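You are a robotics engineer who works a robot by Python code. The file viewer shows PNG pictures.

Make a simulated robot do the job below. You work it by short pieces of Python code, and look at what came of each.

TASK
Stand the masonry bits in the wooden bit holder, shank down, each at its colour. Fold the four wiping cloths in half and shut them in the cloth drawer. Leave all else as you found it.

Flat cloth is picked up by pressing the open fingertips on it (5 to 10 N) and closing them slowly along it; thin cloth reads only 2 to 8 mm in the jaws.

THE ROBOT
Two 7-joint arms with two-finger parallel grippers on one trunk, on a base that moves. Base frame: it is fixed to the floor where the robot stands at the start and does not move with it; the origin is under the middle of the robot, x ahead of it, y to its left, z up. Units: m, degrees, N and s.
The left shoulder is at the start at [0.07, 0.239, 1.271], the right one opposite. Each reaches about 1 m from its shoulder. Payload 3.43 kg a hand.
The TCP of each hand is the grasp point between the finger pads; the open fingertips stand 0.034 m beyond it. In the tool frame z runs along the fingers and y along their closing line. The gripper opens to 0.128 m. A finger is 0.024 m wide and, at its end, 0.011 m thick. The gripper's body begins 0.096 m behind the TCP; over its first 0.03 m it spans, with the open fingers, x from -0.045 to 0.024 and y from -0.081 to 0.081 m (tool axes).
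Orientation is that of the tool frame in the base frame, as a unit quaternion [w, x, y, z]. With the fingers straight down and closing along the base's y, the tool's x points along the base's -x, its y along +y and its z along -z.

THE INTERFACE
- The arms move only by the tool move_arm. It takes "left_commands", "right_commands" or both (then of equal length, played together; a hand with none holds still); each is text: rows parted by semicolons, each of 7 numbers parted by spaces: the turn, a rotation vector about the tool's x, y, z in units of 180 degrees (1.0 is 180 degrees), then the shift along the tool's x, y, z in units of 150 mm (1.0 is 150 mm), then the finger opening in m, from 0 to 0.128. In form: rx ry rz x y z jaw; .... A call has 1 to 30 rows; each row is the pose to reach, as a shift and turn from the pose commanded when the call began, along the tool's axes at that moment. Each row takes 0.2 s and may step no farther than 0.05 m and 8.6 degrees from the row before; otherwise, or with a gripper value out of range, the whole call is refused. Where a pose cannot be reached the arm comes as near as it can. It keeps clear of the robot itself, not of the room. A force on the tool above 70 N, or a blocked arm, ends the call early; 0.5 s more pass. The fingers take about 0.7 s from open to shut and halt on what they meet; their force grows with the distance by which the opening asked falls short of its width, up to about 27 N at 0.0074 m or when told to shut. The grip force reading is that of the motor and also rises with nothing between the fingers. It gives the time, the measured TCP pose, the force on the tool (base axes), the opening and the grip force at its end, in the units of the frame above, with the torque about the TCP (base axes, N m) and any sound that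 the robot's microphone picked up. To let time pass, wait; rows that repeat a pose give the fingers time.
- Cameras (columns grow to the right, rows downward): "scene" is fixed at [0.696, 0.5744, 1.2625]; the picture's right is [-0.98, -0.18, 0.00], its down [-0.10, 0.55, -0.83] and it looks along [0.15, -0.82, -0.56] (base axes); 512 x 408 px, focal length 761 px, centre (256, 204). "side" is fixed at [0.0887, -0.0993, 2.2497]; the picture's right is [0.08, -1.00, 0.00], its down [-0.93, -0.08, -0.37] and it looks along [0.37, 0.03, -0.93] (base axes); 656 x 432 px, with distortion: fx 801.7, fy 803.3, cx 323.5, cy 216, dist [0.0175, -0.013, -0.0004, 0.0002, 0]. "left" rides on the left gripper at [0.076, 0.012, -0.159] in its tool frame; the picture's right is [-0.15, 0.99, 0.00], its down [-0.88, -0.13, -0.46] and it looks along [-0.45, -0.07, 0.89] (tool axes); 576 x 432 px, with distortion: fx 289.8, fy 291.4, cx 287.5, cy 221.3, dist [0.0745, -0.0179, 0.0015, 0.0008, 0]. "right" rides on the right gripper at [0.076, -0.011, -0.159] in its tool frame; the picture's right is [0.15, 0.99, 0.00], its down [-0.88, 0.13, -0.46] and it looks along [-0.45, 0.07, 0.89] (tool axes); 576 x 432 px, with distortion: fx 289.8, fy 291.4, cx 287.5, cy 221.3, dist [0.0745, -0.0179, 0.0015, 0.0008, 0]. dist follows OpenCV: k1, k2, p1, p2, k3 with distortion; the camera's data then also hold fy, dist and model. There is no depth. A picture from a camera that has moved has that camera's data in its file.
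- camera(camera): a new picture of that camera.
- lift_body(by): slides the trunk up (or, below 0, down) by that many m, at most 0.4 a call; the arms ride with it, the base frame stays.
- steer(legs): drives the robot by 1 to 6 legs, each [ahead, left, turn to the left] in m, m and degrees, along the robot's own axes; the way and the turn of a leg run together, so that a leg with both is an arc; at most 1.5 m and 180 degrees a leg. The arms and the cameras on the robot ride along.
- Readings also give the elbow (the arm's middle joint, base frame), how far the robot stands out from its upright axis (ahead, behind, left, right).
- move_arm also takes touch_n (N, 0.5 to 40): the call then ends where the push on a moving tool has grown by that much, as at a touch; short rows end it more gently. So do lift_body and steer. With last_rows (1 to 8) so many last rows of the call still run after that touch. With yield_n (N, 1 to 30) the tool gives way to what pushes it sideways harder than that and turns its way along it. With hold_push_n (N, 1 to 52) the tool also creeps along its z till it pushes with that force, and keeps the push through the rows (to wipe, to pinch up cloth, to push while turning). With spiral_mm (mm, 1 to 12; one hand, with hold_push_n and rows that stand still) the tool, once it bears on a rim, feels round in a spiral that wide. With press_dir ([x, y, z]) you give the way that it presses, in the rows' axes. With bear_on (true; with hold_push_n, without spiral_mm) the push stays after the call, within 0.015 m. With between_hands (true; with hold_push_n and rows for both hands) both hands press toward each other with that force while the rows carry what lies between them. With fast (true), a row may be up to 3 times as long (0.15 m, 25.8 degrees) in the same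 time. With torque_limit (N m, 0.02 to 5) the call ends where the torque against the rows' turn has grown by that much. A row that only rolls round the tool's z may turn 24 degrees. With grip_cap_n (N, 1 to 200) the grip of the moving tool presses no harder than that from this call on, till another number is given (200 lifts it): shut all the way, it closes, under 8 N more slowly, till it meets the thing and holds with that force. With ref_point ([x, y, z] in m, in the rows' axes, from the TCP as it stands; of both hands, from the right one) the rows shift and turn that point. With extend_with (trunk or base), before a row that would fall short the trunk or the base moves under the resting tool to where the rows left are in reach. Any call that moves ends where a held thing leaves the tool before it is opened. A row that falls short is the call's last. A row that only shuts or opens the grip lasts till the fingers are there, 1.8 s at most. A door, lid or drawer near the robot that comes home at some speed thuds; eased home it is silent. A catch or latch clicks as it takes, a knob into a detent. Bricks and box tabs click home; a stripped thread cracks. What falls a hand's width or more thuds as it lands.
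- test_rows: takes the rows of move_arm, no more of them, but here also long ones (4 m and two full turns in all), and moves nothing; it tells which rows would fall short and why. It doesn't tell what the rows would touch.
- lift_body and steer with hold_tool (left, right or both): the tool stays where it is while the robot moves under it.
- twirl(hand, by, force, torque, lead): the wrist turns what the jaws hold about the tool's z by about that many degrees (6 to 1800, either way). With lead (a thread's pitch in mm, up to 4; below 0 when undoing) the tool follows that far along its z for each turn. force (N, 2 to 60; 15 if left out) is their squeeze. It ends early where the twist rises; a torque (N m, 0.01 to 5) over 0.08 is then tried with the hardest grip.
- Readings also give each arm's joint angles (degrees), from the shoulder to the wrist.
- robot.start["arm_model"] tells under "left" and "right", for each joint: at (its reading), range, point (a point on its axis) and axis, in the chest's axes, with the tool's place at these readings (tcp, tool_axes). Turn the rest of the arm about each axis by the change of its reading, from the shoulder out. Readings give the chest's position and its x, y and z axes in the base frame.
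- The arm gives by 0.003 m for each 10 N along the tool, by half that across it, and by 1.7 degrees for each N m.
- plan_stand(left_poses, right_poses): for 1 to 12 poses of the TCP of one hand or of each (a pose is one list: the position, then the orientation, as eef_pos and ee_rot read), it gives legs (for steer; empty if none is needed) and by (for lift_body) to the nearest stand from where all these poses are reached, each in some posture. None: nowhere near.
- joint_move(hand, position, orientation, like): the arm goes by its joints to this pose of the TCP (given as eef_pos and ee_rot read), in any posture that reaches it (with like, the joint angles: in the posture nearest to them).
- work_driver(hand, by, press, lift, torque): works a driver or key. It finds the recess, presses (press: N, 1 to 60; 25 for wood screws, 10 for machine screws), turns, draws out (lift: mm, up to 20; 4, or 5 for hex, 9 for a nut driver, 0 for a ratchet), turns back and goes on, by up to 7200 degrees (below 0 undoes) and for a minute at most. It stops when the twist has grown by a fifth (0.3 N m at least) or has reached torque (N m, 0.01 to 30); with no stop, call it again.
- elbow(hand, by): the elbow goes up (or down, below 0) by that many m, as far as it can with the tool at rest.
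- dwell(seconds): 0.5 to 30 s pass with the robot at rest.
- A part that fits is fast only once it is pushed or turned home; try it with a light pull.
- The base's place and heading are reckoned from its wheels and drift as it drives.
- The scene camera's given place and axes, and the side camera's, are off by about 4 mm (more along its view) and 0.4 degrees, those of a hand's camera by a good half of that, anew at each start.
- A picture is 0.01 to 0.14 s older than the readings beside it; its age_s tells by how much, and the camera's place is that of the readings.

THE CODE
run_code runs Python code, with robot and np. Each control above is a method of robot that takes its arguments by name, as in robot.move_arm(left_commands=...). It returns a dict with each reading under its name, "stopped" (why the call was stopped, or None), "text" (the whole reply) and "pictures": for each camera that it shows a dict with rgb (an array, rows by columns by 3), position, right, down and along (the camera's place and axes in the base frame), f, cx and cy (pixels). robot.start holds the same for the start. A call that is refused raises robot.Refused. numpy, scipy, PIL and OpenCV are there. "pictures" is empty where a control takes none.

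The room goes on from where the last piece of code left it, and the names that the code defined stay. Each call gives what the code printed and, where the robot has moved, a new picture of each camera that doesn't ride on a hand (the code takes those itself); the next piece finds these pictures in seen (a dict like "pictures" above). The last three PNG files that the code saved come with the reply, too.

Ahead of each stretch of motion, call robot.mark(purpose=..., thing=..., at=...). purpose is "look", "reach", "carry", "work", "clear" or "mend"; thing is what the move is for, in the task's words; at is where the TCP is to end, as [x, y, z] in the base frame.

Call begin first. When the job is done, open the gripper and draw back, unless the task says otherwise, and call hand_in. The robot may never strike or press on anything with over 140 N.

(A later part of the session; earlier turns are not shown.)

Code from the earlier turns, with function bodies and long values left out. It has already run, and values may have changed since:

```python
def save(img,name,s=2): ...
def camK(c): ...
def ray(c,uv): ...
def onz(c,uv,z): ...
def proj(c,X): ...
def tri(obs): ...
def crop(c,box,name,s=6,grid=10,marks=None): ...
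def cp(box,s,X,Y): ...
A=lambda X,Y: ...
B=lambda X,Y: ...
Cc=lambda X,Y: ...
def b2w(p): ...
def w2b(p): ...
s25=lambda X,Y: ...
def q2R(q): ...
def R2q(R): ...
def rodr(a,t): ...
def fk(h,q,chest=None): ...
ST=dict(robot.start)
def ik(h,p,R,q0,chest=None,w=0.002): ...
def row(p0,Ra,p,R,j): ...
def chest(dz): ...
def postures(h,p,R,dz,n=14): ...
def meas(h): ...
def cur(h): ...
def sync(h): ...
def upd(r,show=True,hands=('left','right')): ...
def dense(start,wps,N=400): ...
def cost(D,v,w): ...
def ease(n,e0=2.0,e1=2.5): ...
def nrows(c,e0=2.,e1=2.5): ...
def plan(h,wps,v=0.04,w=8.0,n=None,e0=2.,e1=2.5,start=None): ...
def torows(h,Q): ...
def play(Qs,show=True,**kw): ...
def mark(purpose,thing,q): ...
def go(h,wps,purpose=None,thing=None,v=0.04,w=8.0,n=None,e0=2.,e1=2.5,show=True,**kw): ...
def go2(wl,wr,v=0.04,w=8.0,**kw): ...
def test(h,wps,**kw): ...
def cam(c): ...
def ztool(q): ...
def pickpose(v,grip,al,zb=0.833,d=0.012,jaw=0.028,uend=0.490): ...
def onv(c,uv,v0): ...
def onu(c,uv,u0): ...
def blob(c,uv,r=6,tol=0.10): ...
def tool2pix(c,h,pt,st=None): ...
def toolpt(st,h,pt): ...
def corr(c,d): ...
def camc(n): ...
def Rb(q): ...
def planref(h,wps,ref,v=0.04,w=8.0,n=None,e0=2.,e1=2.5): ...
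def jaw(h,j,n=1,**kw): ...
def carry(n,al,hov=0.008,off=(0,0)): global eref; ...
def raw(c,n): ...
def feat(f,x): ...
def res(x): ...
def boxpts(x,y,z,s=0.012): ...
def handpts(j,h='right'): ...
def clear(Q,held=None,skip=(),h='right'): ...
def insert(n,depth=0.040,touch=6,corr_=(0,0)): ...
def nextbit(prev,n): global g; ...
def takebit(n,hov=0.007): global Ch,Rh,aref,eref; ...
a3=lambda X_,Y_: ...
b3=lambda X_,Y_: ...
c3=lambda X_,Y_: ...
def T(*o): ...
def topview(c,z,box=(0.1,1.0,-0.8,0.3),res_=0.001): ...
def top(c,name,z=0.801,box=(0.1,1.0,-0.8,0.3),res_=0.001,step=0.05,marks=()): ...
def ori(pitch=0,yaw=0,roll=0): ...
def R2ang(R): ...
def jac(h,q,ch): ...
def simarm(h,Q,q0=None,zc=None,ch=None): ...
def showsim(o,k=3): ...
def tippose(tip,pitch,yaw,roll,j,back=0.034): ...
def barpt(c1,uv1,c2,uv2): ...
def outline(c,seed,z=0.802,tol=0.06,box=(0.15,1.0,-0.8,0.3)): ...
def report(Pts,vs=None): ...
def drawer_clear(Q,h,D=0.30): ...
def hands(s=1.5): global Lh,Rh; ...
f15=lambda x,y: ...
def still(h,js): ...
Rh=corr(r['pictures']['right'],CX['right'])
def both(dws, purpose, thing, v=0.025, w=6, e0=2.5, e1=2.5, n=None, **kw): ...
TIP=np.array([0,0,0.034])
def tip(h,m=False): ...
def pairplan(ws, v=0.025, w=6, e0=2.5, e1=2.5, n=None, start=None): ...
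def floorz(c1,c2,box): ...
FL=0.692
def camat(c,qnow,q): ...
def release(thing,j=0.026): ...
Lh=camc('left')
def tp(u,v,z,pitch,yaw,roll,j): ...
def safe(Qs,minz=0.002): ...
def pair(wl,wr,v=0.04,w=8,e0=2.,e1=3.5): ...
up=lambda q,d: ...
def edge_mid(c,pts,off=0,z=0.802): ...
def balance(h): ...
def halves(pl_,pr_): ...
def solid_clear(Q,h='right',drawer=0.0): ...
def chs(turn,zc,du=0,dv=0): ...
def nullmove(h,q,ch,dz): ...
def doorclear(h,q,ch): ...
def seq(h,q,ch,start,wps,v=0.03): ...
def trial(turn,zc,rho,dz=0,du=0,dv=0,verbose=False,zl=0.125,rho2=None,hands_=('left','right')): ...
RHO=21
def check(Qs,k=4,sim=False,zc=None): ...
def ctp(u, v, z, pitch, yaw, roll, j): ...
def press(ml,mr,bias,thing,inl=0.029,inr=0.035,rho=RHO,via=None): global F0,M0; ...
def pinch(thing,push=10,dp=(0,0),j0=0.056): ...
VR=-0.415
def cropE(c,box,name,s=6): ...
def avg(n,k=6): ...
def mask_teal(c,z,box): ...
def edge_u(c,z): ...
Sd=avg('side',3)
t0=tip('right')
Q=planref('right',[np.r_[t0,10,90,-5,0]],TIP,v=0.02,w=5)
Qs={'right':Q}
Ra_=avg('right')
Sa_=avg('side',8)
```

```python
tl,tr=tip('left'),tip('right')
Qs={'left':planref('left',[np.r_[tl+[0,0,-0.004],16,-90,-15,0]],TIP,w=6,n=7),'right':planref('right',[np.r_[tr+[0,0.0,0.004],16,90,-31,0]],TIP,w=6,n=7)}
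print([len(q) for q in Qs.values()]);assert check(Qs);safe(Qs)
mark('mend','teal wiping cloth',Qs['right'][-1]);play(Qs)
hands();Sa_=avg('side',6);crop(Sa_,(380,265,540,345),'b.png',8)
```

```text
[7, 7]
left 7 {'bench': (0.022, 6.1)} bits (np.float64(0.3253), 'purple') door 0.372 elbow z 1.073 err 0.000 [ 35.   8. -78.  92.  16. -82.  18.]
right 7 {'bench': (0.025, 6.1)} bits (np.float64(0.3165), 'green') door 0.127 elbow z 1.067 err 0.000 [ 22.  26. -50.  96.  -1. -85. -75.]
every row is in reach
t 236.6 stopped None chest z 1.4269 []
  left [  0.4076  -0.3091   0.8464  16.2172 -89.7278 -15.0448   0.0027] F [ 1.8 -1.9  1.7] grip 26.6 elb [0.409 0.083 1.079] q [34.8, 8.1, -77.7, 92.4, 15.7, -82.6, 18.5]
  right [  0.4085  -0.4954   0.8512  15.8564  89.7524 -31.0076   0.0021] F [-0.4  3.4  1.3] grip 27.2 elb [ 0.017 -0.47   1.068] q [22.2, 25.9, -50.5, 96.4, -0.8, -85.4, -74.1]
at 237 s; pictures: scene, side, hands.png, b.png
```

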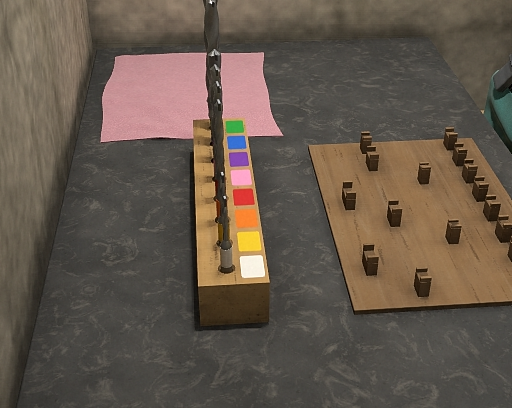

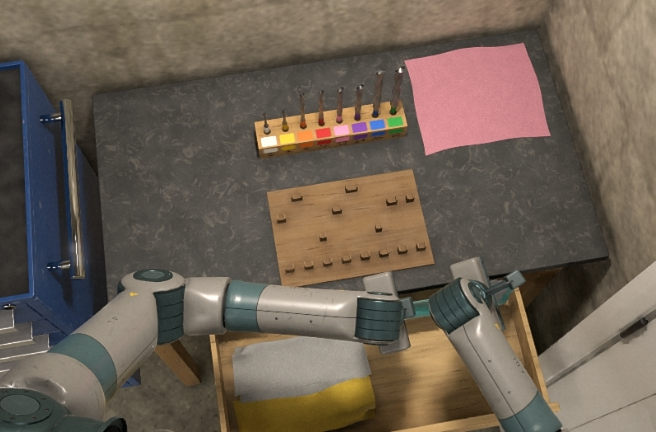

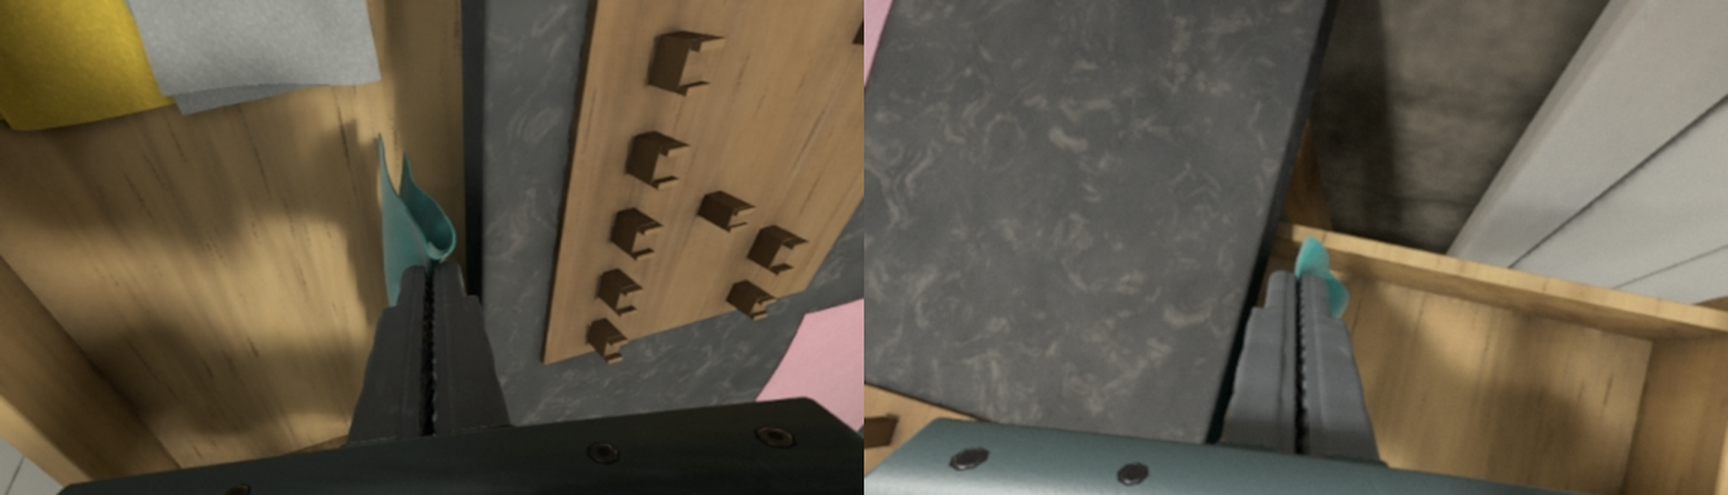

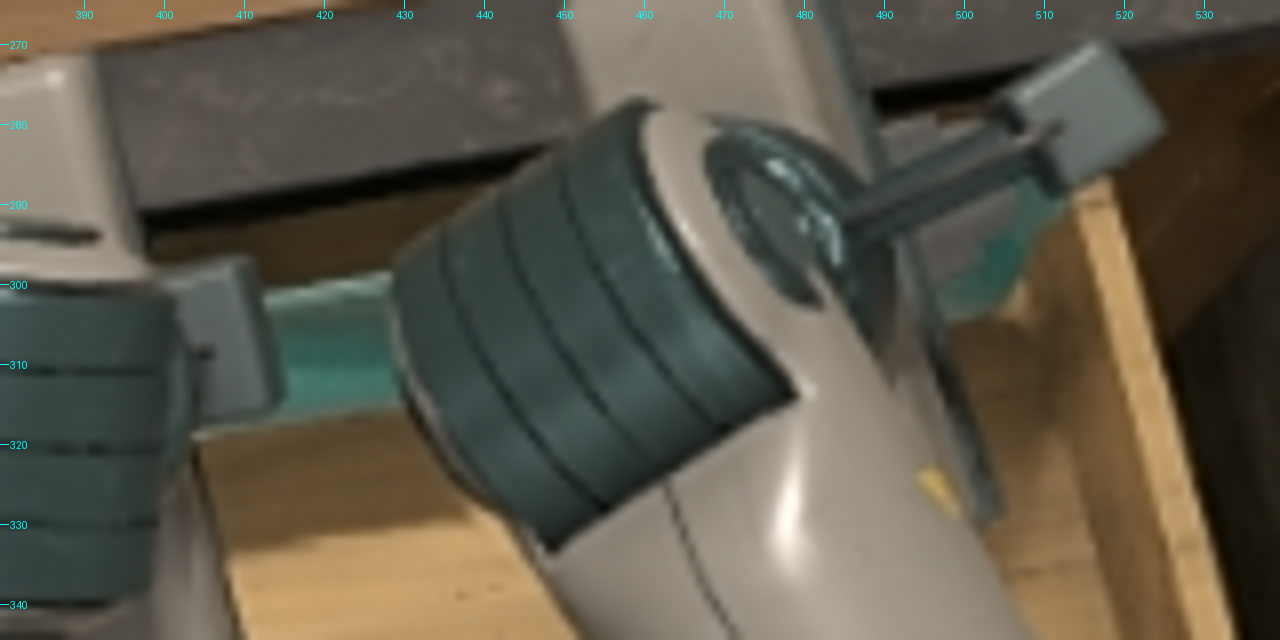

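```python
vl,vr=tip('left')[1],tip('right')[1]
wl=[[0.408,vl,0.778,16,-90,-15,0],[0.340,vl,0.768,12,-90,-16,0],[0.262,vl,FL+0.016,8,-90,-17,0]]
wr=[[0.408,vr,0.793,16,90,-31,0],[0.340,vr,0.783,12,90,-30,0],[0.262,vr,FL+0.019,8,90,-28,0]]
Qs={'left':planref('left',wl,TIP,v=0.016,n=17),'right':planref('right',wr,TIP,v=0.016,n=17)}
print([len(q) for q in Qs.values()]);assert check(Qs)
for h in Qs:
    c={**solid_clear(Qs[h],h),**drawer_clear(Qs[h],h)};c.pop('floor');assert min(x[0] for x in c.values())>0.008
mark('carry','teal wiping cloth',Qs['right'][-1]);play(Qs)
hands();Sa_=avg('side',4);top(Sa_,'a.png',z=0.697,box=(0.15,0.5,-0.62,-0.15),res_=0.0005)
```

```text
[17, 17]
left 17 {'bench': (0.021, 0.3), 'front': (0.023, 16.0), 'floor': (0.001, 16.0)} bits (np.float64(0.3267), 'purple') door 0.372 elbow z 1.033 err 0.000 [ 23.   2. -84.  82.   9. -70.  23.]
right 17 {'bench': (0.023, 0.0), 'front': (0.022, 16.0), 'floor': (0.002, 16.0)} bits (np.float64(0.3271), 'green') door 0.150 elbow z 1.060 err 0.000 [  9.  33. -51.  95.  -2. -77. -68.]
every row is in reach
t 240.4 stopped None chest z 1.4271 []
  left [  0.2563  -0.307    0.7416   8.2941 -89.6411 -16.8162   0.0027] F [ 1.8 -2.   2.2] grip 26.9 elb [0.319 0.08  1.034] q [23.2, 2.0, -84.2, 82.4, 9.1, -70.7, 24.2]
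  right [  0.2569  -0.4959   0.7428   8.1874  89.855  -27.93     0.0021] F [0.6 2.8 2. ] grip 26.7 elb [-0.087 -0.466  1.062] q [8.7, 32.9, -51.0, 95.2, -1.8, -77.9, -67.3]
at 240 s; pictures: scene, side, hands.png, a.png
```

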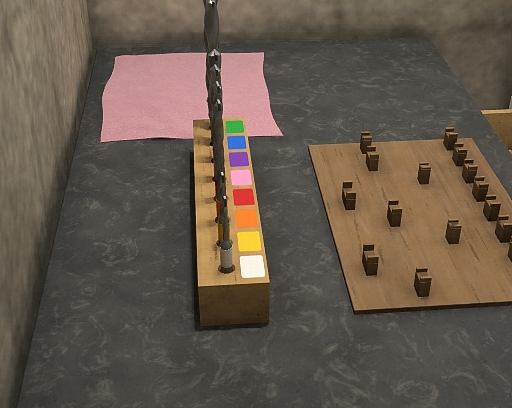

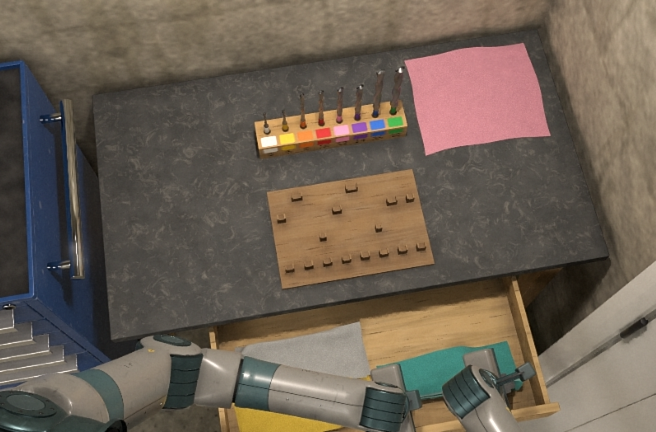

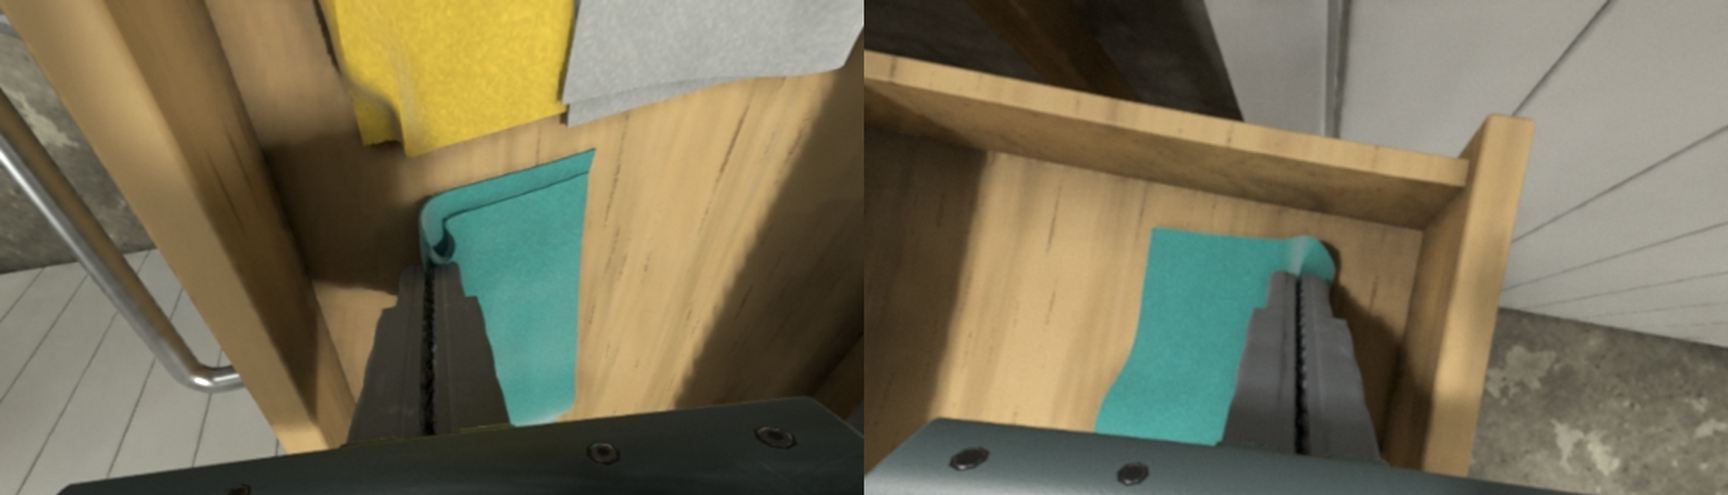

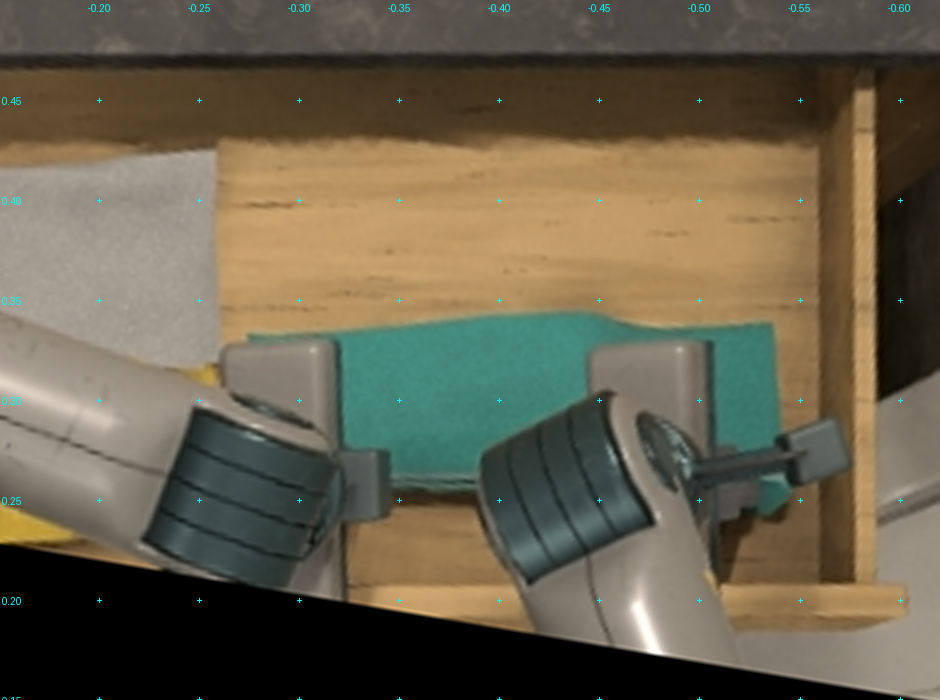

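```python
release('teal wiping cloth',0.026)
tl,tr=tip('left'),tip('right')
Qs={'left':planref('left',[np.r_[tl+[0,0.005,0.05],8,-90,-17,0.026],np.r_[tl+[0.03,0,0.11],10,-90,-17,0.026]],TIP,v=0.035,n=7),
    'right':planref('right',[np.r_[tr+[0,0.005,0.05],8,90,-26,0.026],np.r_[tr+[0.03,0,0.11],10,90,-17,0.026]],TIP,v=0.035,n=7)}
assert check(Qs);mark('clear','teal wiping cloth',Qs['right'][-1]);play(Qs)
hands();Sa_=avg('side',4);top(Sa_,'a.png',z=0.697,box=(0.15,0.5,-0.62,-0.15),res_=0.0005)
```

```text
left 7 {'front': (0.011, 0.0), 'floor': (0.008, 0.0)} bits (np.float64(0.4361), 'purple') door 0.382 elbow z 1.036 err 0.000 [ 28.   5. -81.  99.  13. -86.  24.]
right 7 {'front': (0.011, 0.0), 'floor': (0.009, 0.0)} bits (np.float64(0.4375), 'green') door 0.105 elbow z 1.063 err 0.000 [ 13.  39. -44. 110.  18. -86. -74.]
every row is in reach
t 243.2 stopped None chest z 1.4271 []
  left [  0.2851  -0.3072   0.8511   9.558  -90.0661 -16.8686   0.0256] F [1.3 0.8 1.3] grip 0.0 elb [0.358 0.08  1.05 ] q [27.9, 4.6, -80.3, 99.7, 13.2, -87.0, 23.0]
  right [  0.2861  -0.5022   0.8547   9.697   89.8186 -16.8887   0.0262] F [-0.   1.   0.3] grip 0.0 elb [-0.084 -0.514  1.094] q [13.1, 38.9, -43.0, 110.6, 17.9, -87.4, -73.8]
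at 243 s; pictures: scene, side, hands.png, a.png
```

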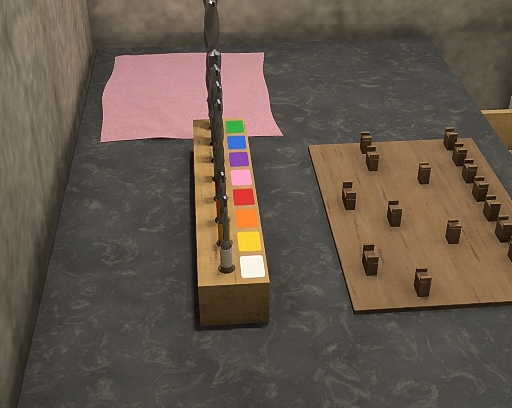

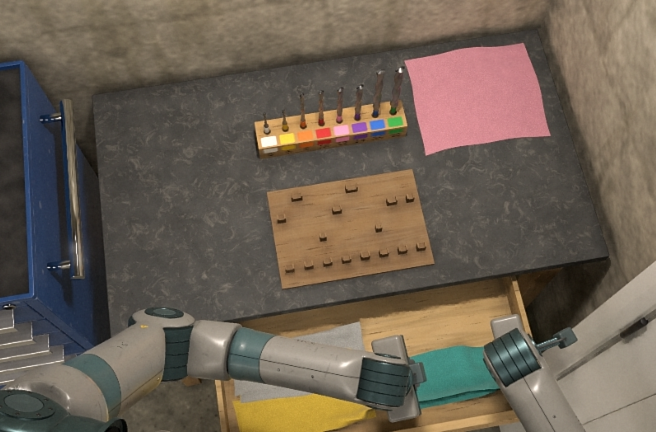

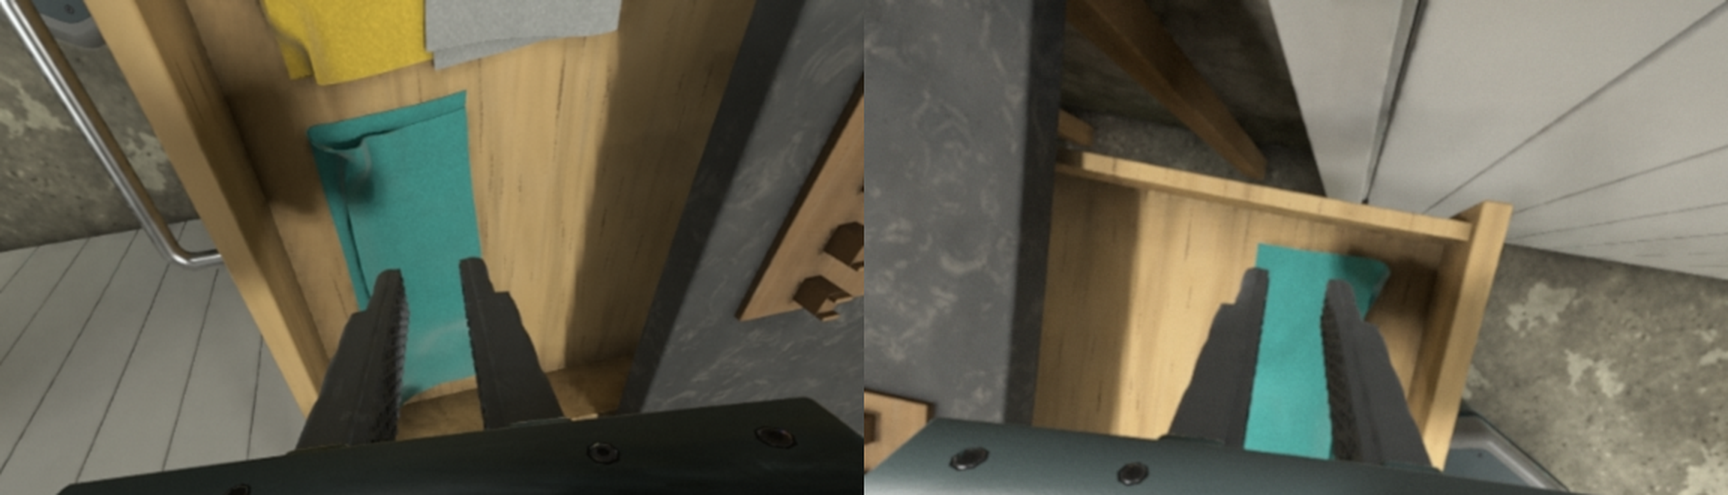

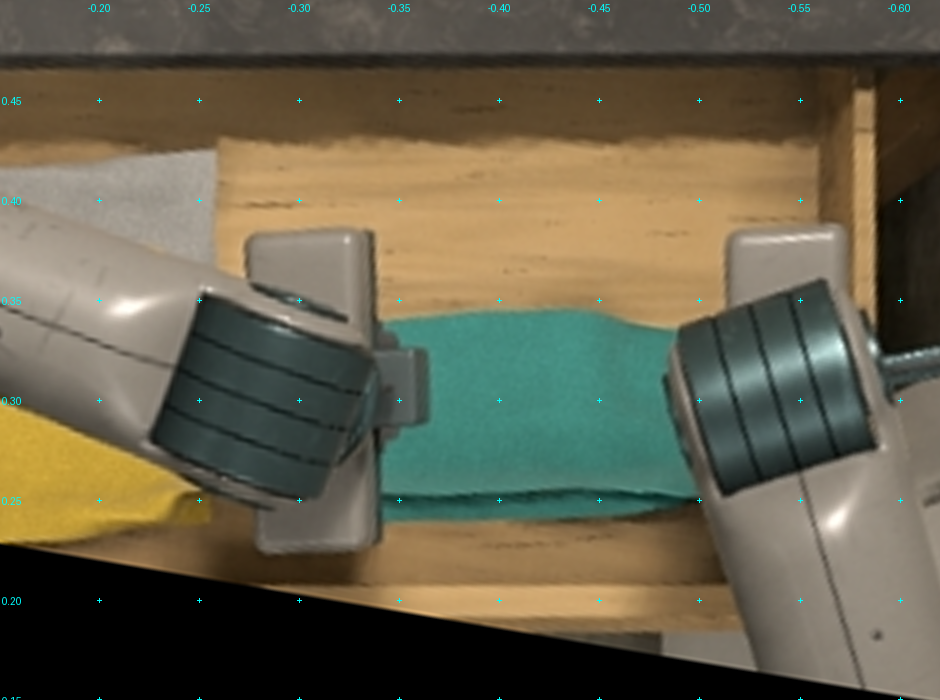

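```python
def ktp(u,v,z,pitch,yaw,roll,j=0.0):
    q=tp(u,v,z,pitch,yaw,roll,j);R=Rb(q)
    cs=[R@np.array([a*0.011,b*(j/2+0.009),0]) for a in(-1,1) for b in(-1,1)]
    q[:3]-=min(cs,key=lambda c:c[2]);return q
DZ=0.135
for pit,rl,rr in[(28,-18,-20),(32,-16,-20),(36,-16,-20)]:
    al_=ktp(0.738,-0.470,0.83+DZ,pit,-90,rl);ar_=ktp(0.737,-0.676,0.83+DZ,pit,90,rr)
    Qs=pair([tp(0.40,-0.34,0.90,14,-90,-17,0.01),tp(0.58,-0.42,0.96,22,-90,-17,0),al_],[tp(0.41,-0.54,0.90,14,90,-20,0.01),tp(0.58,-0.62,0.96,22,90,-20,0),ar_],e1=2.5)
    print(pit,check(Qs))
    for h,a in(('left',al_),('right',ar_)):
        o=simarm(h,Qs[h]);lo=up(a,-DZ-0.028)
        e=ktp(0.482,(-0.45 if h=='left' else -0.656),0.802,10,a[4],a[5])
        Qd=np.vstack([np.linspace(up(a,-DZ),lo,3),np.linspace(lo,e,12)])
        c0=np.array(ST['chest position']);ch=(np.r_[c0[:2]+0.003,c0[2]-DZ],np.array(ST['chest axes']).T)
        o2=simarm(h,Qd,o[-1][0],ch=ch)
        print('   ',h,'drag door %.3f err %.3f'%(min(doorclear(h,x[0],ch) for x in o2),max(x[3] for x in o2)),o2[2][0].round(),o2[-1][0].round(),clear(Qd,h=h)[:2],{n:x for n,x in solid_clear(Qd,h).items() if x[0]<0.05})
```

```text
left 15 {} bits (np.float64(0.0695), 'green') door 0.316 elbow z 1.055 err 0.000 [ 67. -15. -63.  20.  31. -53. -14.]
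right 15 {'wall': (0.021, 14.3)} bits (np.float64(0.2054), 'green') door 0.094 elbow z 1.094 err 0.025 [  69.    2.  -35.   11.   28.  -44. -116.]
right hand would fall short: row 14, 15 (row 14: the arm is stretched; short by 0.022 m and 1.0 degrees; the last pose is in reach with the trunk moved by -0.15 m; with extend_with the robot looks for a place from which the rows are in reach)
28 False
    left drag door 0.269 err 0.008 [ 67. -18. -71.  12.  38. -46. -16.] [ 60.  -2. -82.  72.  45. -73.  15.] (np.float64(0.0336), 'green') {'bench': (0.0, 2.0), 'board': (0.035, 13.9), 'rack': (0.034, 13.9), 'holder': (0.041, 2.0)}
    right drag door 0.103 err 0.145 [  49.   10.  -29.   55.   13.  -66. -105.] [  35.    3.    4.   77.  -10.  -93. -128.] (np.float64(0.1815), 'green') {'bench': (0.0, 2.0), 'wall': (0.021, 3.1), 'door': (0.041, 14.3)}
left 15 {} bits (np.float64(0.0725), 'green') door 0.313 elbow z 1.055 err 0.000 [ 66. -17. -66.  19.  26. -53. -10.]
right 15 {'wall': (0.018, 14.3)} bits (np.float64(0.2086), 'green') door 0.092 elbow z 1.094 err 0.015 [  68.    3.  -38.   11.   34.  -40. -119.]
right hand would fall short: row 14, 15 (row 14: the arm is stretched; short by 0.011 m and 1.0 degrees; the last pose is in reach with the trunk moved by -0.1 m; with extend_with the robot looks for a place from which the rows are in reach)
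32 False
    left drag door 0.261 err 0.009 [ 67. -19. -74.  12.  34. -47. -10.] [ 62.  -3. -84.  70.  48. -74.  15.] (np.float64(0.0456), 'green') {'bench': (0.0, 2.0), 'board': (0.036, 14.3), 'rack': (0.036, 14.3), 'holder': (0.044, 2.7)}
    right drag door 0.083 err 0.026 [  66.    2.  -23.   10.   21.  -38. -122.] [  36.   16.  -15.   77.    7.  -93. -112.] (np.float64(0.1885), 'green') {'bench': (0.0, 2.0), 'wall': (0.018, 0.0), 'door': (0.041, 14.3)}
left 15 {} bits (np.float64(0.0744), 'green') door 0.310 elbow z 1.055 err 0.000 [ 65. -15. -68.  25.  21. -55.  -4.]
right 15 {'wall': (0.016, 13.9)} bits (np.float64(0.212), 'green') door 0.090 elbow z 1.094 err 0.007 [  67.    4.  -34.   12.   34.  -36. -123.]
right hand would fall short: row 15 (row 15: the arm is stretched; short by 0.01 m and 1.0 degrees; the last pose is in reach with the trunk moved by -0.05 m; with extend_with the robot looks for a place from which the rows are in reach)
36 False
    left drag door 0.261 err 0.005 [ 65. -20. -74.  12.  27. -46.  -5.] [ 58.  -4. -79.  70.  43. -77.  12.] (np.float64(0.0557), 'green') {'bench': (0.0, 2.0), 'board': (0.036, 14.3), 'rack': (0.036, 14.3), 'holder': (0.045, 2.0)}
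    right drag door 0.075 err 0.017 [  65.    3.  -22.   10.   25.  -34. -126.] [  38.   20.  -23.   77.   13.  -92. -106.] (np.float64(0.1958), 'green') {'bench': (0.0, 2.0), 'wall': (0.016, 0.0), 'door': (0.041, 14.3)}
at 243 s; pictures: scene, side
```

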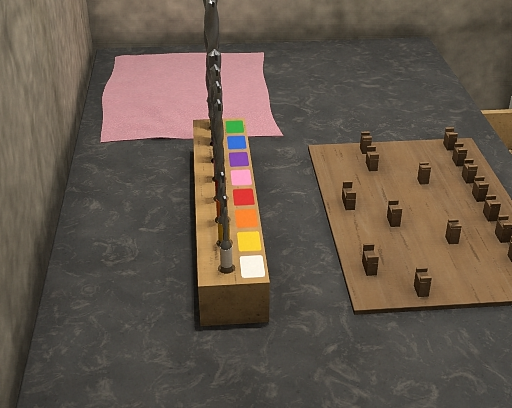

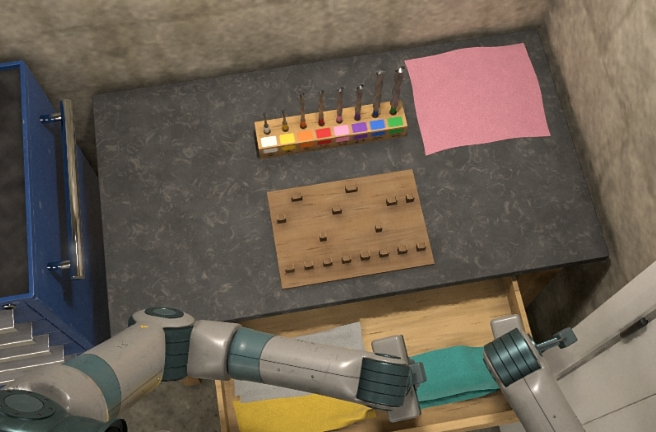

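```python
def pinkplan(zc,pit,rl,rr,verbose=False):
    DZ=ST['chest position'][2]-zc;out={}
    for h,yaw,v0,r0,dv in(('left',-90,-0.474,rl,0.02),('right',90,-0.668,rr,0.02)):
        c0=np.array(ST['chest position']);ax=np.array(ST['chest axes']).T
        ch1=(np.r_[c0[:2]+0.003,c0[2]],ax);ch=(np.r_[c0[:2]+0.003,zc],ax)
        mid=ktp(0.69,v0+0.01,0.85+DZ,pit-3,yaw,r0);t0=tip(h)
        q,st,d0,e0,w0=seq(h,ST[h+'_joint angles'],ch1,cur(h),[tp(0.40,t0[1]*.7+v0*.3,0.90,16,yaw,-19,0.01),tp(0.56,t0[1]*.2+v0*.8,0.85+DZ,25,yaw,r0,0),mid],v=0.04)
        a=ktp(0.733,v0,0.802,pit,yaw,r0)
        q,st,d1,e1,w1=seq(h,q,ch,up(st,-DZ),[up(a,0.03),a]);qa=q.copy()
        e=ktp(0.478,v0+dv,0.802,15,yaw,-20)
        q,st,d2,e2,w2=seq(h,q,ch,st,[e])
        pin=ctp(0.567,v0+dv,0.802,0,yaw,-12,0.046)
        q,st,d3,e3,w3=seq(h,q,ch,st,[up(e,0.03),up(pin,0.03),pin]);qp_=q.copy()
        ch=(ch[0]+[0,0,0.19],ax);hv=0.098*(1 if h=='left' else -1)
        q,st,d4,e4,w4=seq(h,q,ch,up(st,0.125),[tp(0.45,-0.50+hv,0.92,0,yaw,-12,0),tp(0.40,VR+hv,0.90,-3,yaw,-12,0),tp(0.36,VR+hv,0.83,-8,yaw,-12,0),tp(0.28,VR+hv,0.812,-10,yaw,-12,0)])
        print('  ',h,'door %.3f %.3f %.3f %.3f %.3f err %.3f %.3f %.3f %.3f %.3f q6 %.0f %.0f %.0f'%(d0,d1,d2,d3,d4,e0,e1,e2,e3,e4,w2,w3,w4),qa.round(),qp_.round(),clear([a,a],h=h)[0],solid_clear([a,a],h)['wall'][0])
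for a in[(1.26,38,-24,-30),(1.23,38,-24,-30),(1.26,44,-24,-32),(1.29,46,-24,-35)]:
    print(a);pinkplan(*a)
```

```text
(1.26, 38, -24, -30)
   left door 0.304 0.323 0.262 0.263 0.305 err 0.000 0.000 0.000 0.000 0.000 q6 85 88 89 [ 60.  -9. -68.  40.  14. -56.   6.] [ 61. -10. -57.  46.  46. -82. -16.] 0.0619 0.249
   right door 0.083 0.102 0.057 0.054 0.084 err 0.000 0.000 0.000 0.000 0.000 q6 88 94 103 [  59.    9.  -44.   33.   20.  -40. -104.] [  62.   14.  -44.   41.   32.  -88. -104.] 0.1702 0.055
(1.23, 38, -24, -30)
   left door 0.305 0.323 0.262 0.263 0.305 err 0.000 0.000 0.000 0.000 0.000 q6 89 91 93 [ 62.  -7. -67.  45.  15. -61.   5.] [ 62. -10. -56.  50.  47. -86. -14.] 0.0619 0.249
   right door 0.078 0.097 0.055 0.052 0.080 err 0.000 0.000 0.000 0.000 0.000 q6 91 98 107 [  59.   11.  -43.   40.   20.  -45. -104.] [  63.   15.  -43.   45.   33.  -92. -103.] 0.1702 0.055
(1.26, 44, -24, -32)
   left door 0.298 0.302 0.262 0.263 0.305 err 0.000 0.000 0.000 0.000 0.000 q6 86 88 89 [ 59. -10. -70.  40.   6. -57.  13.] [ 60. -10. -57.  46.  46. -82. -16.] 0.0784 0.243
   right door 0.084 0.092 0.056 0.053 0.084 err 0.000 0.000 0.000 0.000 0.000 q6 87 94 103 [  55.   13.  -45.   40.   19.  -35. -103.] [  62.   14.  -44.   41.   33.  -88. -104.] 0.1772 0.054
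(1.29, 46, -24, -35)
   left door 0.294 0.296 0.262 0.263 0.305 err 0.000 0.000 0.000 0.000 0.000 q6 82 84 86 [ 58. -14. -72.  31.   2. -52.  17.] [ 59. -11. -58.  42.  46. -78. -18.] 0.0816 0.241
   right door 0.090 0.097 0.057 0.055 0.087 err 0.000 0.000 0.000 0.000 0.000 q6 83 90 98 [  54.   11.  -47.   34.   15.  -26. -100.] [  62.   13.  -46.   36.   33.  -84. -105.] 0.1753 0.061
at 243 s; pictures: none, as the robot has not moved
```

```python
def pinkplan(zc,pit,rl,rr,uend,pend,rho,dz=0,zl=0.16):
    DZ=ST['chest position'][2]-zc;out={}
    for h,yaw,v0,r0,dv in(('left',-90,-0.474,rl,0.02),('right',90,-0.668,rr,0.02)):
        c0=np.array(ST['chest position']);ax=np.array(ST['chest axes']).T
        ch1=(np.r_[c0[:2]+0.003,c0[2]],ax);ch=(np.r_[c0[:2]+0.003,zc],ax)
        q=np.array(ST[h+'_joint angles'])
        if h=='right' and dz: q=nullmove(h,q,ch1,dz)
        mid=ktp(0.69,v0+0.01,0.85+DZ,pit-3,yaw,r0);t0=tip(h)
        q,st,d0,e0,w0=seq(h,q,ch1,cur(h),[tp(0.44,t0[1],0.88,16,yaw,r0,0.01),tp(0.60,t0[1]*.3+v0*.7,0.83+DZ,25,yaw,r0,0),mid],v=0.04)
        a=ktp(0.733,v0,0.802,pit,yaw,r0)
        q,st,d1,e1,w1=seq(h,q,ch,up(st,-DZ),[up(a,0.03),a]);qa=q.copy()
        e=ktp(uend,v0+dv,0.802,pend,yaw,r0)
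        q,st,d2,e2,w2=seq(h,q,ch,st,[e])
        pin=ctp(uend+0.092,v0+dv,0.802,0,yaw,-rho,0.046)
        q,st,d3,e3,w3=seq(h,q,ch,st,[up(e,0.03),up(pin,0.03),pin]);qp_=q.copy()
        ch=(ch[0]+[0,0,zl],ax);hv=0.098*(1 if h=='left' else -1)
        q,st,d4,e4,w4=seq(h,q,ch,up(st,zl),[tp(0.47,-0.47+hv,0.93,0,yaw,-rho,0),tp(0.40,VR+hv,0.90,-3,yaw,-rho,0),tp(0.36,VR+hv,0.83,-8,yaw,-rho,0),tp(0.28,VR+hv,0.812,-10,yaw,-rho,0)])
        print('  ',h,'door %.3f %.3f %.3f %.3f %.3f err %.3f %.3f %.3f %.3f %.3f q6 %.0f %.0f %.0f %.0f'%(d0,d1,d2,d3,d4,e0,e1,e2,e3,e4,w0,w2,w3,w4),qa.round(),qp_.round(),clear([a,a],h=h)[0],solid_clear([pin,pin],h)['wall'][0])
for a in[(1.28,42,-24,-33,0.505,0,14,0),(1.28,42,-24,-33,0.505,8,14,-0.03),(1.28,42,-24,-33,0.495,8,13,-0.05)]:
    print(a);pinkplan(*a)
```

```text
(1.28, 42, -24, -33, 0.505, 0, 14, 0)
   left door 0.307 0.309 0.315 0.315 0.338 err 0.000 0.000 0.000 0.000 0.000 q6 86 76 79 87 [ 59. -11. -71.  35.   9. -53.  12.] [ 62. -10. -59.  38.  51. -75. -21.] 0.0729 0.273
   right door 0.098 0.100 0.113 0.106 0.107 err 0.000 0.000 0.000 0.000 0.000 q6 91 96 97 106 [  56.   10.  -46.   34.   17.  -32. -101.] [  69.    4.  -41.   15.   26.  -75. -110.] 0.172 0.034
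(1.28, 42, -24, -33, 0.505, 8, 14, -0.03)
   left door 0.307 0.309 0.305 0.305 0.338 err 0.000 0.000 0.000 0.000 0.000 q6 86 76 79 87 [ 59. -11. -71.  35.   9. -53.  12.] [ 62. -10. -59.  38.  51. -75. -21.] 0.0729 0.273
   right door 0.108 0.110 0.116 0.109 0.117 err 0.000 0.000 0.000 0.000 0.000 q6 91 92 95 109 [  55.    8.  -37.   34.   13.  -33. -107.] [  68.    3.  -32.   15.   18.  -75. -111.] 0.172 0.034
(1.28, 42, -24, -33, 0.495, 8, 13, -0.05)
   left door 0.307 0.309 0.300 0.300 0.331 err 0.000 0.000 0.000 0.000 0.000 q6 86 76 80 88 [ 59. -11. -71.  35.   9. -53.  12.] [ 62. -11. -59.  39.  50. -76. -19.] 0.0729 0.271
   right door 0.116 0.117 0.121 0.111 0.119 err 0.000 0.000 0.000 0.000 0.000 q6 92 93 97 110 [  54.    7.  -31.   34.   10.  -34. -110.] [  64.    6.  -26.   26.   13.  -82. -112.] 0.172 0.03
at 243 s; pictures: none, as the robot has not moved
```

```python
DZ=0.147
CFG={'left':(-90,-0.472,-24),'right':(90,-0.668,-33)}
W={}
for h,(yaw,v0,r0) in CFG.items():
    t0=tip(h);W[h]=[tp(0.44,t0[1],0.88,16,yaw,r0,0.01),tp(0.60,t0[1]*.3+v0*.7,0.83+DZ,25,yaw,r0,0),ktp(0.725,v0,0.835+DZ,42,yaw,r0)]
Qs=pair(W['left'],W['right'],e1=2.5)
assert check(Qs);safe(Qs)
mark('reach','pink wiping cloth',up(W['right'][-1],-DZ));play(Qs)
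assert ST['stopped'] is None and w2b(ST['right_elbow'])[1]>-0.535
print(clear([up(cur('left'),-DZ),cur('left')],h='left'))
upd(robot.lift_body(by=-DZ));sync('left');sync('right');hands()
```

```text
left 15 {} bits (np.float64(0.0848), 'green') door 0.315 elbow z 1.054 err 0.000 [ 60.  -7. -70.  47.   9. -61.  12.]
right 15 {} bits (np.float64(0.1921), 'green') door 0.105 elbow z 1.084 err 0.000 [ 55.  14. -46.  45.  17. -40. -99.]
every row is in reach
t 247.1 stopped None chest z 1.4271 []
  left [  0.7091  -0.4695   1.0156  41.6606 -90.1257 -23.9805   0.    ] F [2.7 0.6 3.1] grip 20.2 elb [ 0.463 -0.069  1.223] q [59.4, -6.6, -69.7, 48.9, 9.2, -62.4, 11.4]
  right [  0.709   -0.6616   1.0144  41.5684  90.008  -32.9921   0.    ] F [-0.8  1.   1.9] grip 20.3 elb [ 0.219 -0.489  1.204] q [54.8, 14.7, -46.2, 47.4, 16.7, -41.9, -98.8]
(np.float64(0.0807), 'green', 0.25)
t 249.6 stopped None chest z 1.2813 []
  left [  0.7089  -0.4688   0.8693  41.6846 -89.9269 -23.9003   0.    ] F [1.6 1.1 2.8] grip 20.3 elb [ 0.463 -0.069  1.078] q [59.7, -6.6, -70.5, 48.6, 9.8, -62.2, 11.8]
  right [  0.7082  -0.6603   0.8678  41.5684  90.008  -32.9921   0.    ] F [-0.9  0.1  2.3] grip 19.6 elb [ 0.22  -0.488  1.056] q [54.5, 14.5, -45.5, 47.4, 16.2, -41.9, -99.1]
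at 250 s; pictures: scene, side, hands.png
```

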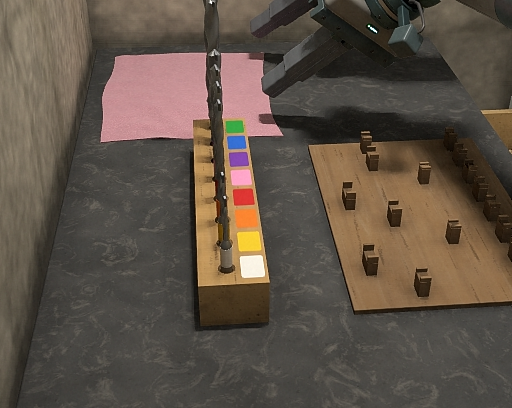

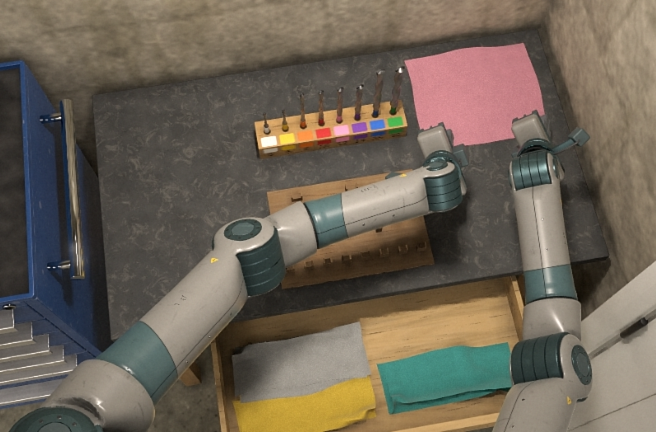

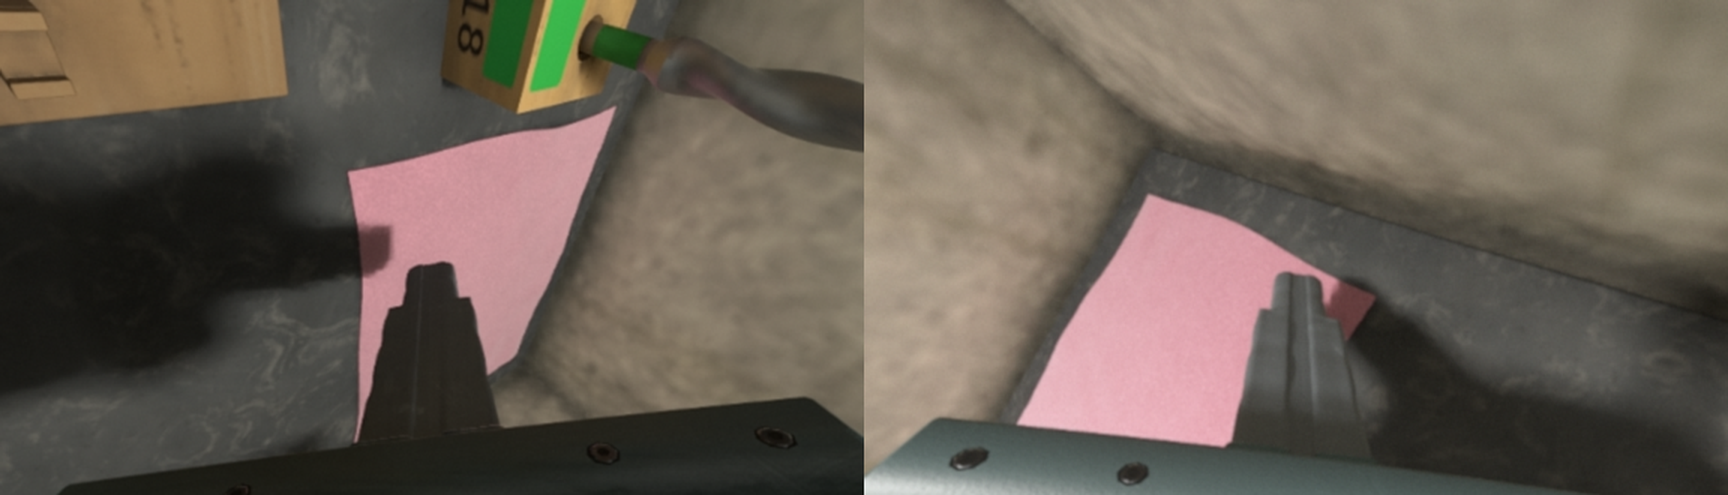

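```python
print(w2b(onz(Lh,f15(348,171),0.802)),w2b(onz(Rh,f15(1376-864,295),0.802)))
F0={h:w2b(ST[h+'_ft_force']) for h in CFG}
PU=0.737
G={h:ktp(PU,v0,0.8005,42,yaw,r0) for h,(yaw,v0,r0) in CFG.items()}
Qs=pair([up(G['left'],0.012),G['left']],[up(G['right'],0.012),G['right']],v=0.008,e1=3)
assert check(Qs)
mark('reach','pink wiping cloth',G['right']);play(Qs)
print([w2b(ST[h+'_ft_force'])-F0[h] for h in CFG],[(meas(h)-cur(h))[:3] for h in CFG])
```

```text
[ 0.7128 -0.4373  0.802 ] [ 0.7166 -0.6997  0.802 ]
left 7 {'bench': (0.0, 4.8)} bits (np.float64(0.0687), 'green') door 0.317 elbow z 1.076 err 0.000 [ 59. -10. -71.  37.   9. -54.  12.]
right 7 {'bench': (0.0, 4.8)} bits (np.float64(0.1699), 'green') door 0.108 elbow z 1.057 err 0.000 [  57.    9.  -46.   33.   17.  -32. -101.]
every row is in reach
t 251.6 stopped None chest z 1.2814 []
  left [  0.7205  -0.4699   0.835   42.3762 -90.4827 -24.3576   0.    ] F [2.3 1.  7.7] grip 19.8 elb [ 0.446 -0.087  1.076] q [59.0, -9.7, -70.8, 38.0, 7.9, -54.1, 12.2]
  right [  0.7221  -0.6606   0.8346  42.2083  89.6452 -33.2935   0.    ] F [-2.4  0.6  6.2] grip 19.7 elb [ 0.248 -0.462  1.066] q [56.7, 9.5, -46.0, 33.0, 16.2, -32.0, -100.5]
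[array([ 0.7025, -0.0803,  4.9   ]), array([-1.5227,  0.5014,  3.9   ])] [array([-0.0005, -0.0006,  0.0014]), array([ 0.0012, -0.0004,  0.0019])]
at 252 s; pictures: scene, side
```

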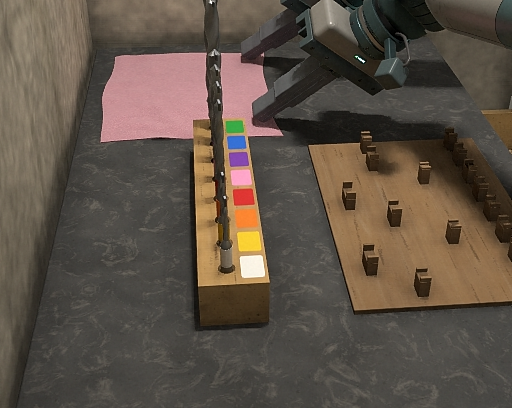

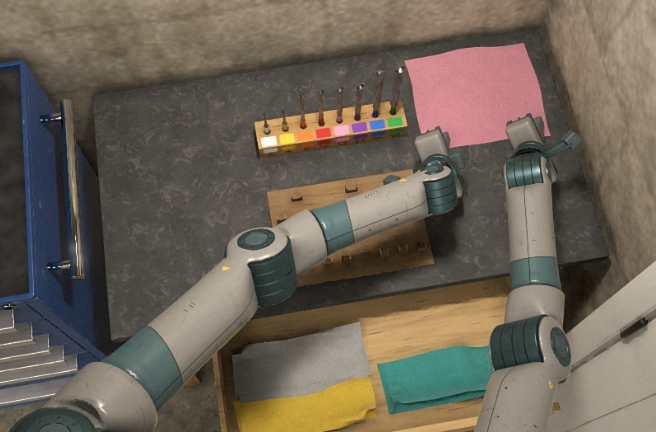

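```python
zc_={h:0.7995 for h in CFG};UEND=0.497
def dragpose(h,s,z):
    yaw,v0,r0=CFG[h];return ktp(PU+(UEND-PU)*s,v0+0.02*s,z,42-38*s,yaw,r0)
mark('carry','pink wiping cloth',dragpose('right',1,0.80))
for s0,s1,n in[(0,0.3,6),(0.3,0.65,6),(0.65,1,6)]:
    e=ease(n,2,2);e=e/e[-1]
    Qs={h:np.array([dragpose(h,s0+(s1-s0)*x,zc_[h]) for x in e]) for h in CFG}
    assert check(Qs)
    play(Qs,show=False);F={h:w2b(ST[h+'_ft_force'])-F0[h]*(1-0.5*s1) for h in CFG}
    print(s1,ST['stopped'],F,w2b(ST['right_elbow']))
    assert ST['stopped'] is None and all(1.5<F[h][2]<30 for h in CFG)
    for h in CFG: zc_[h]-=np.clip((7-F[h][2])/5000,-0.002,0.001)
hands()
```

```text
left 6 {'bench': (0.0, 0.0)} bits (np.float64(0.0723), 'green') door 0.318 elbow z 1.053 err 0.000 [ 56.  -4. -68.  55.  18. -64.   6.]
right 6 {'bench': (0.0, 0.0)} bits (np.float64(0.171), 'green') door 0.110 elbow z 1.036 err 0.000 [ 51.  16. -46.  54.  12. -56. -94.]
every row is in reach
0.3 None {'left': array([ 4.2584, -1.0874,  5.52  ]), 'right': array([3.85  , 0.6318, 5.045 ])} [ 0.1982 -0.4911  1.036 ]
left 6 {'bench': (0.0, 0.0)} bits (np.float64(0.1133), 'green') door 0.315 elbow z 1.033 err 0.000 [ 53.  -2. -65.  67.  29. -71.   2.]
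right 6 {'bench': (0.0, 0.0)} bits (np.float64(0.1877), 'green') door 0.107 elbow z 1.024 err 0.000 [ 48.  20. -47.  67.  12. -77. -91.]
every row is in reach
0.65 None {'left': array([ 4.9155, -0.2643,  5.61  ]), 'right': array([4.1857, 1.3529, 6.1475])} [ 0.1677 -0.509   1.023 ]
left 6 {'bench': (0.0, 0.0), 'rack': (0.029, 5.1)} bits (np.float64(0.1615), 'green') door 0.312 elbow z 1.018 err 0.000 [ 50.  -1. -63.  74.  40. -75.   0.]
right 6 {'bench': (0.0, 0.0)} bits (np.float64(0.2133), 'green') door 0.103 elbow z 1.016 err 0.000 [ 46.  23. -48.  75.  13. -94. -89.]
every row is in reach
1 None {'left': array([ 6.4806, -0.7122,  7.1   ]), 'right': array([5.1393, 0.8788, 8.15  ])} [ 0.1456 -0.5187  1.017 ]
at 257 s; pictures: scene, side, hands.png
```

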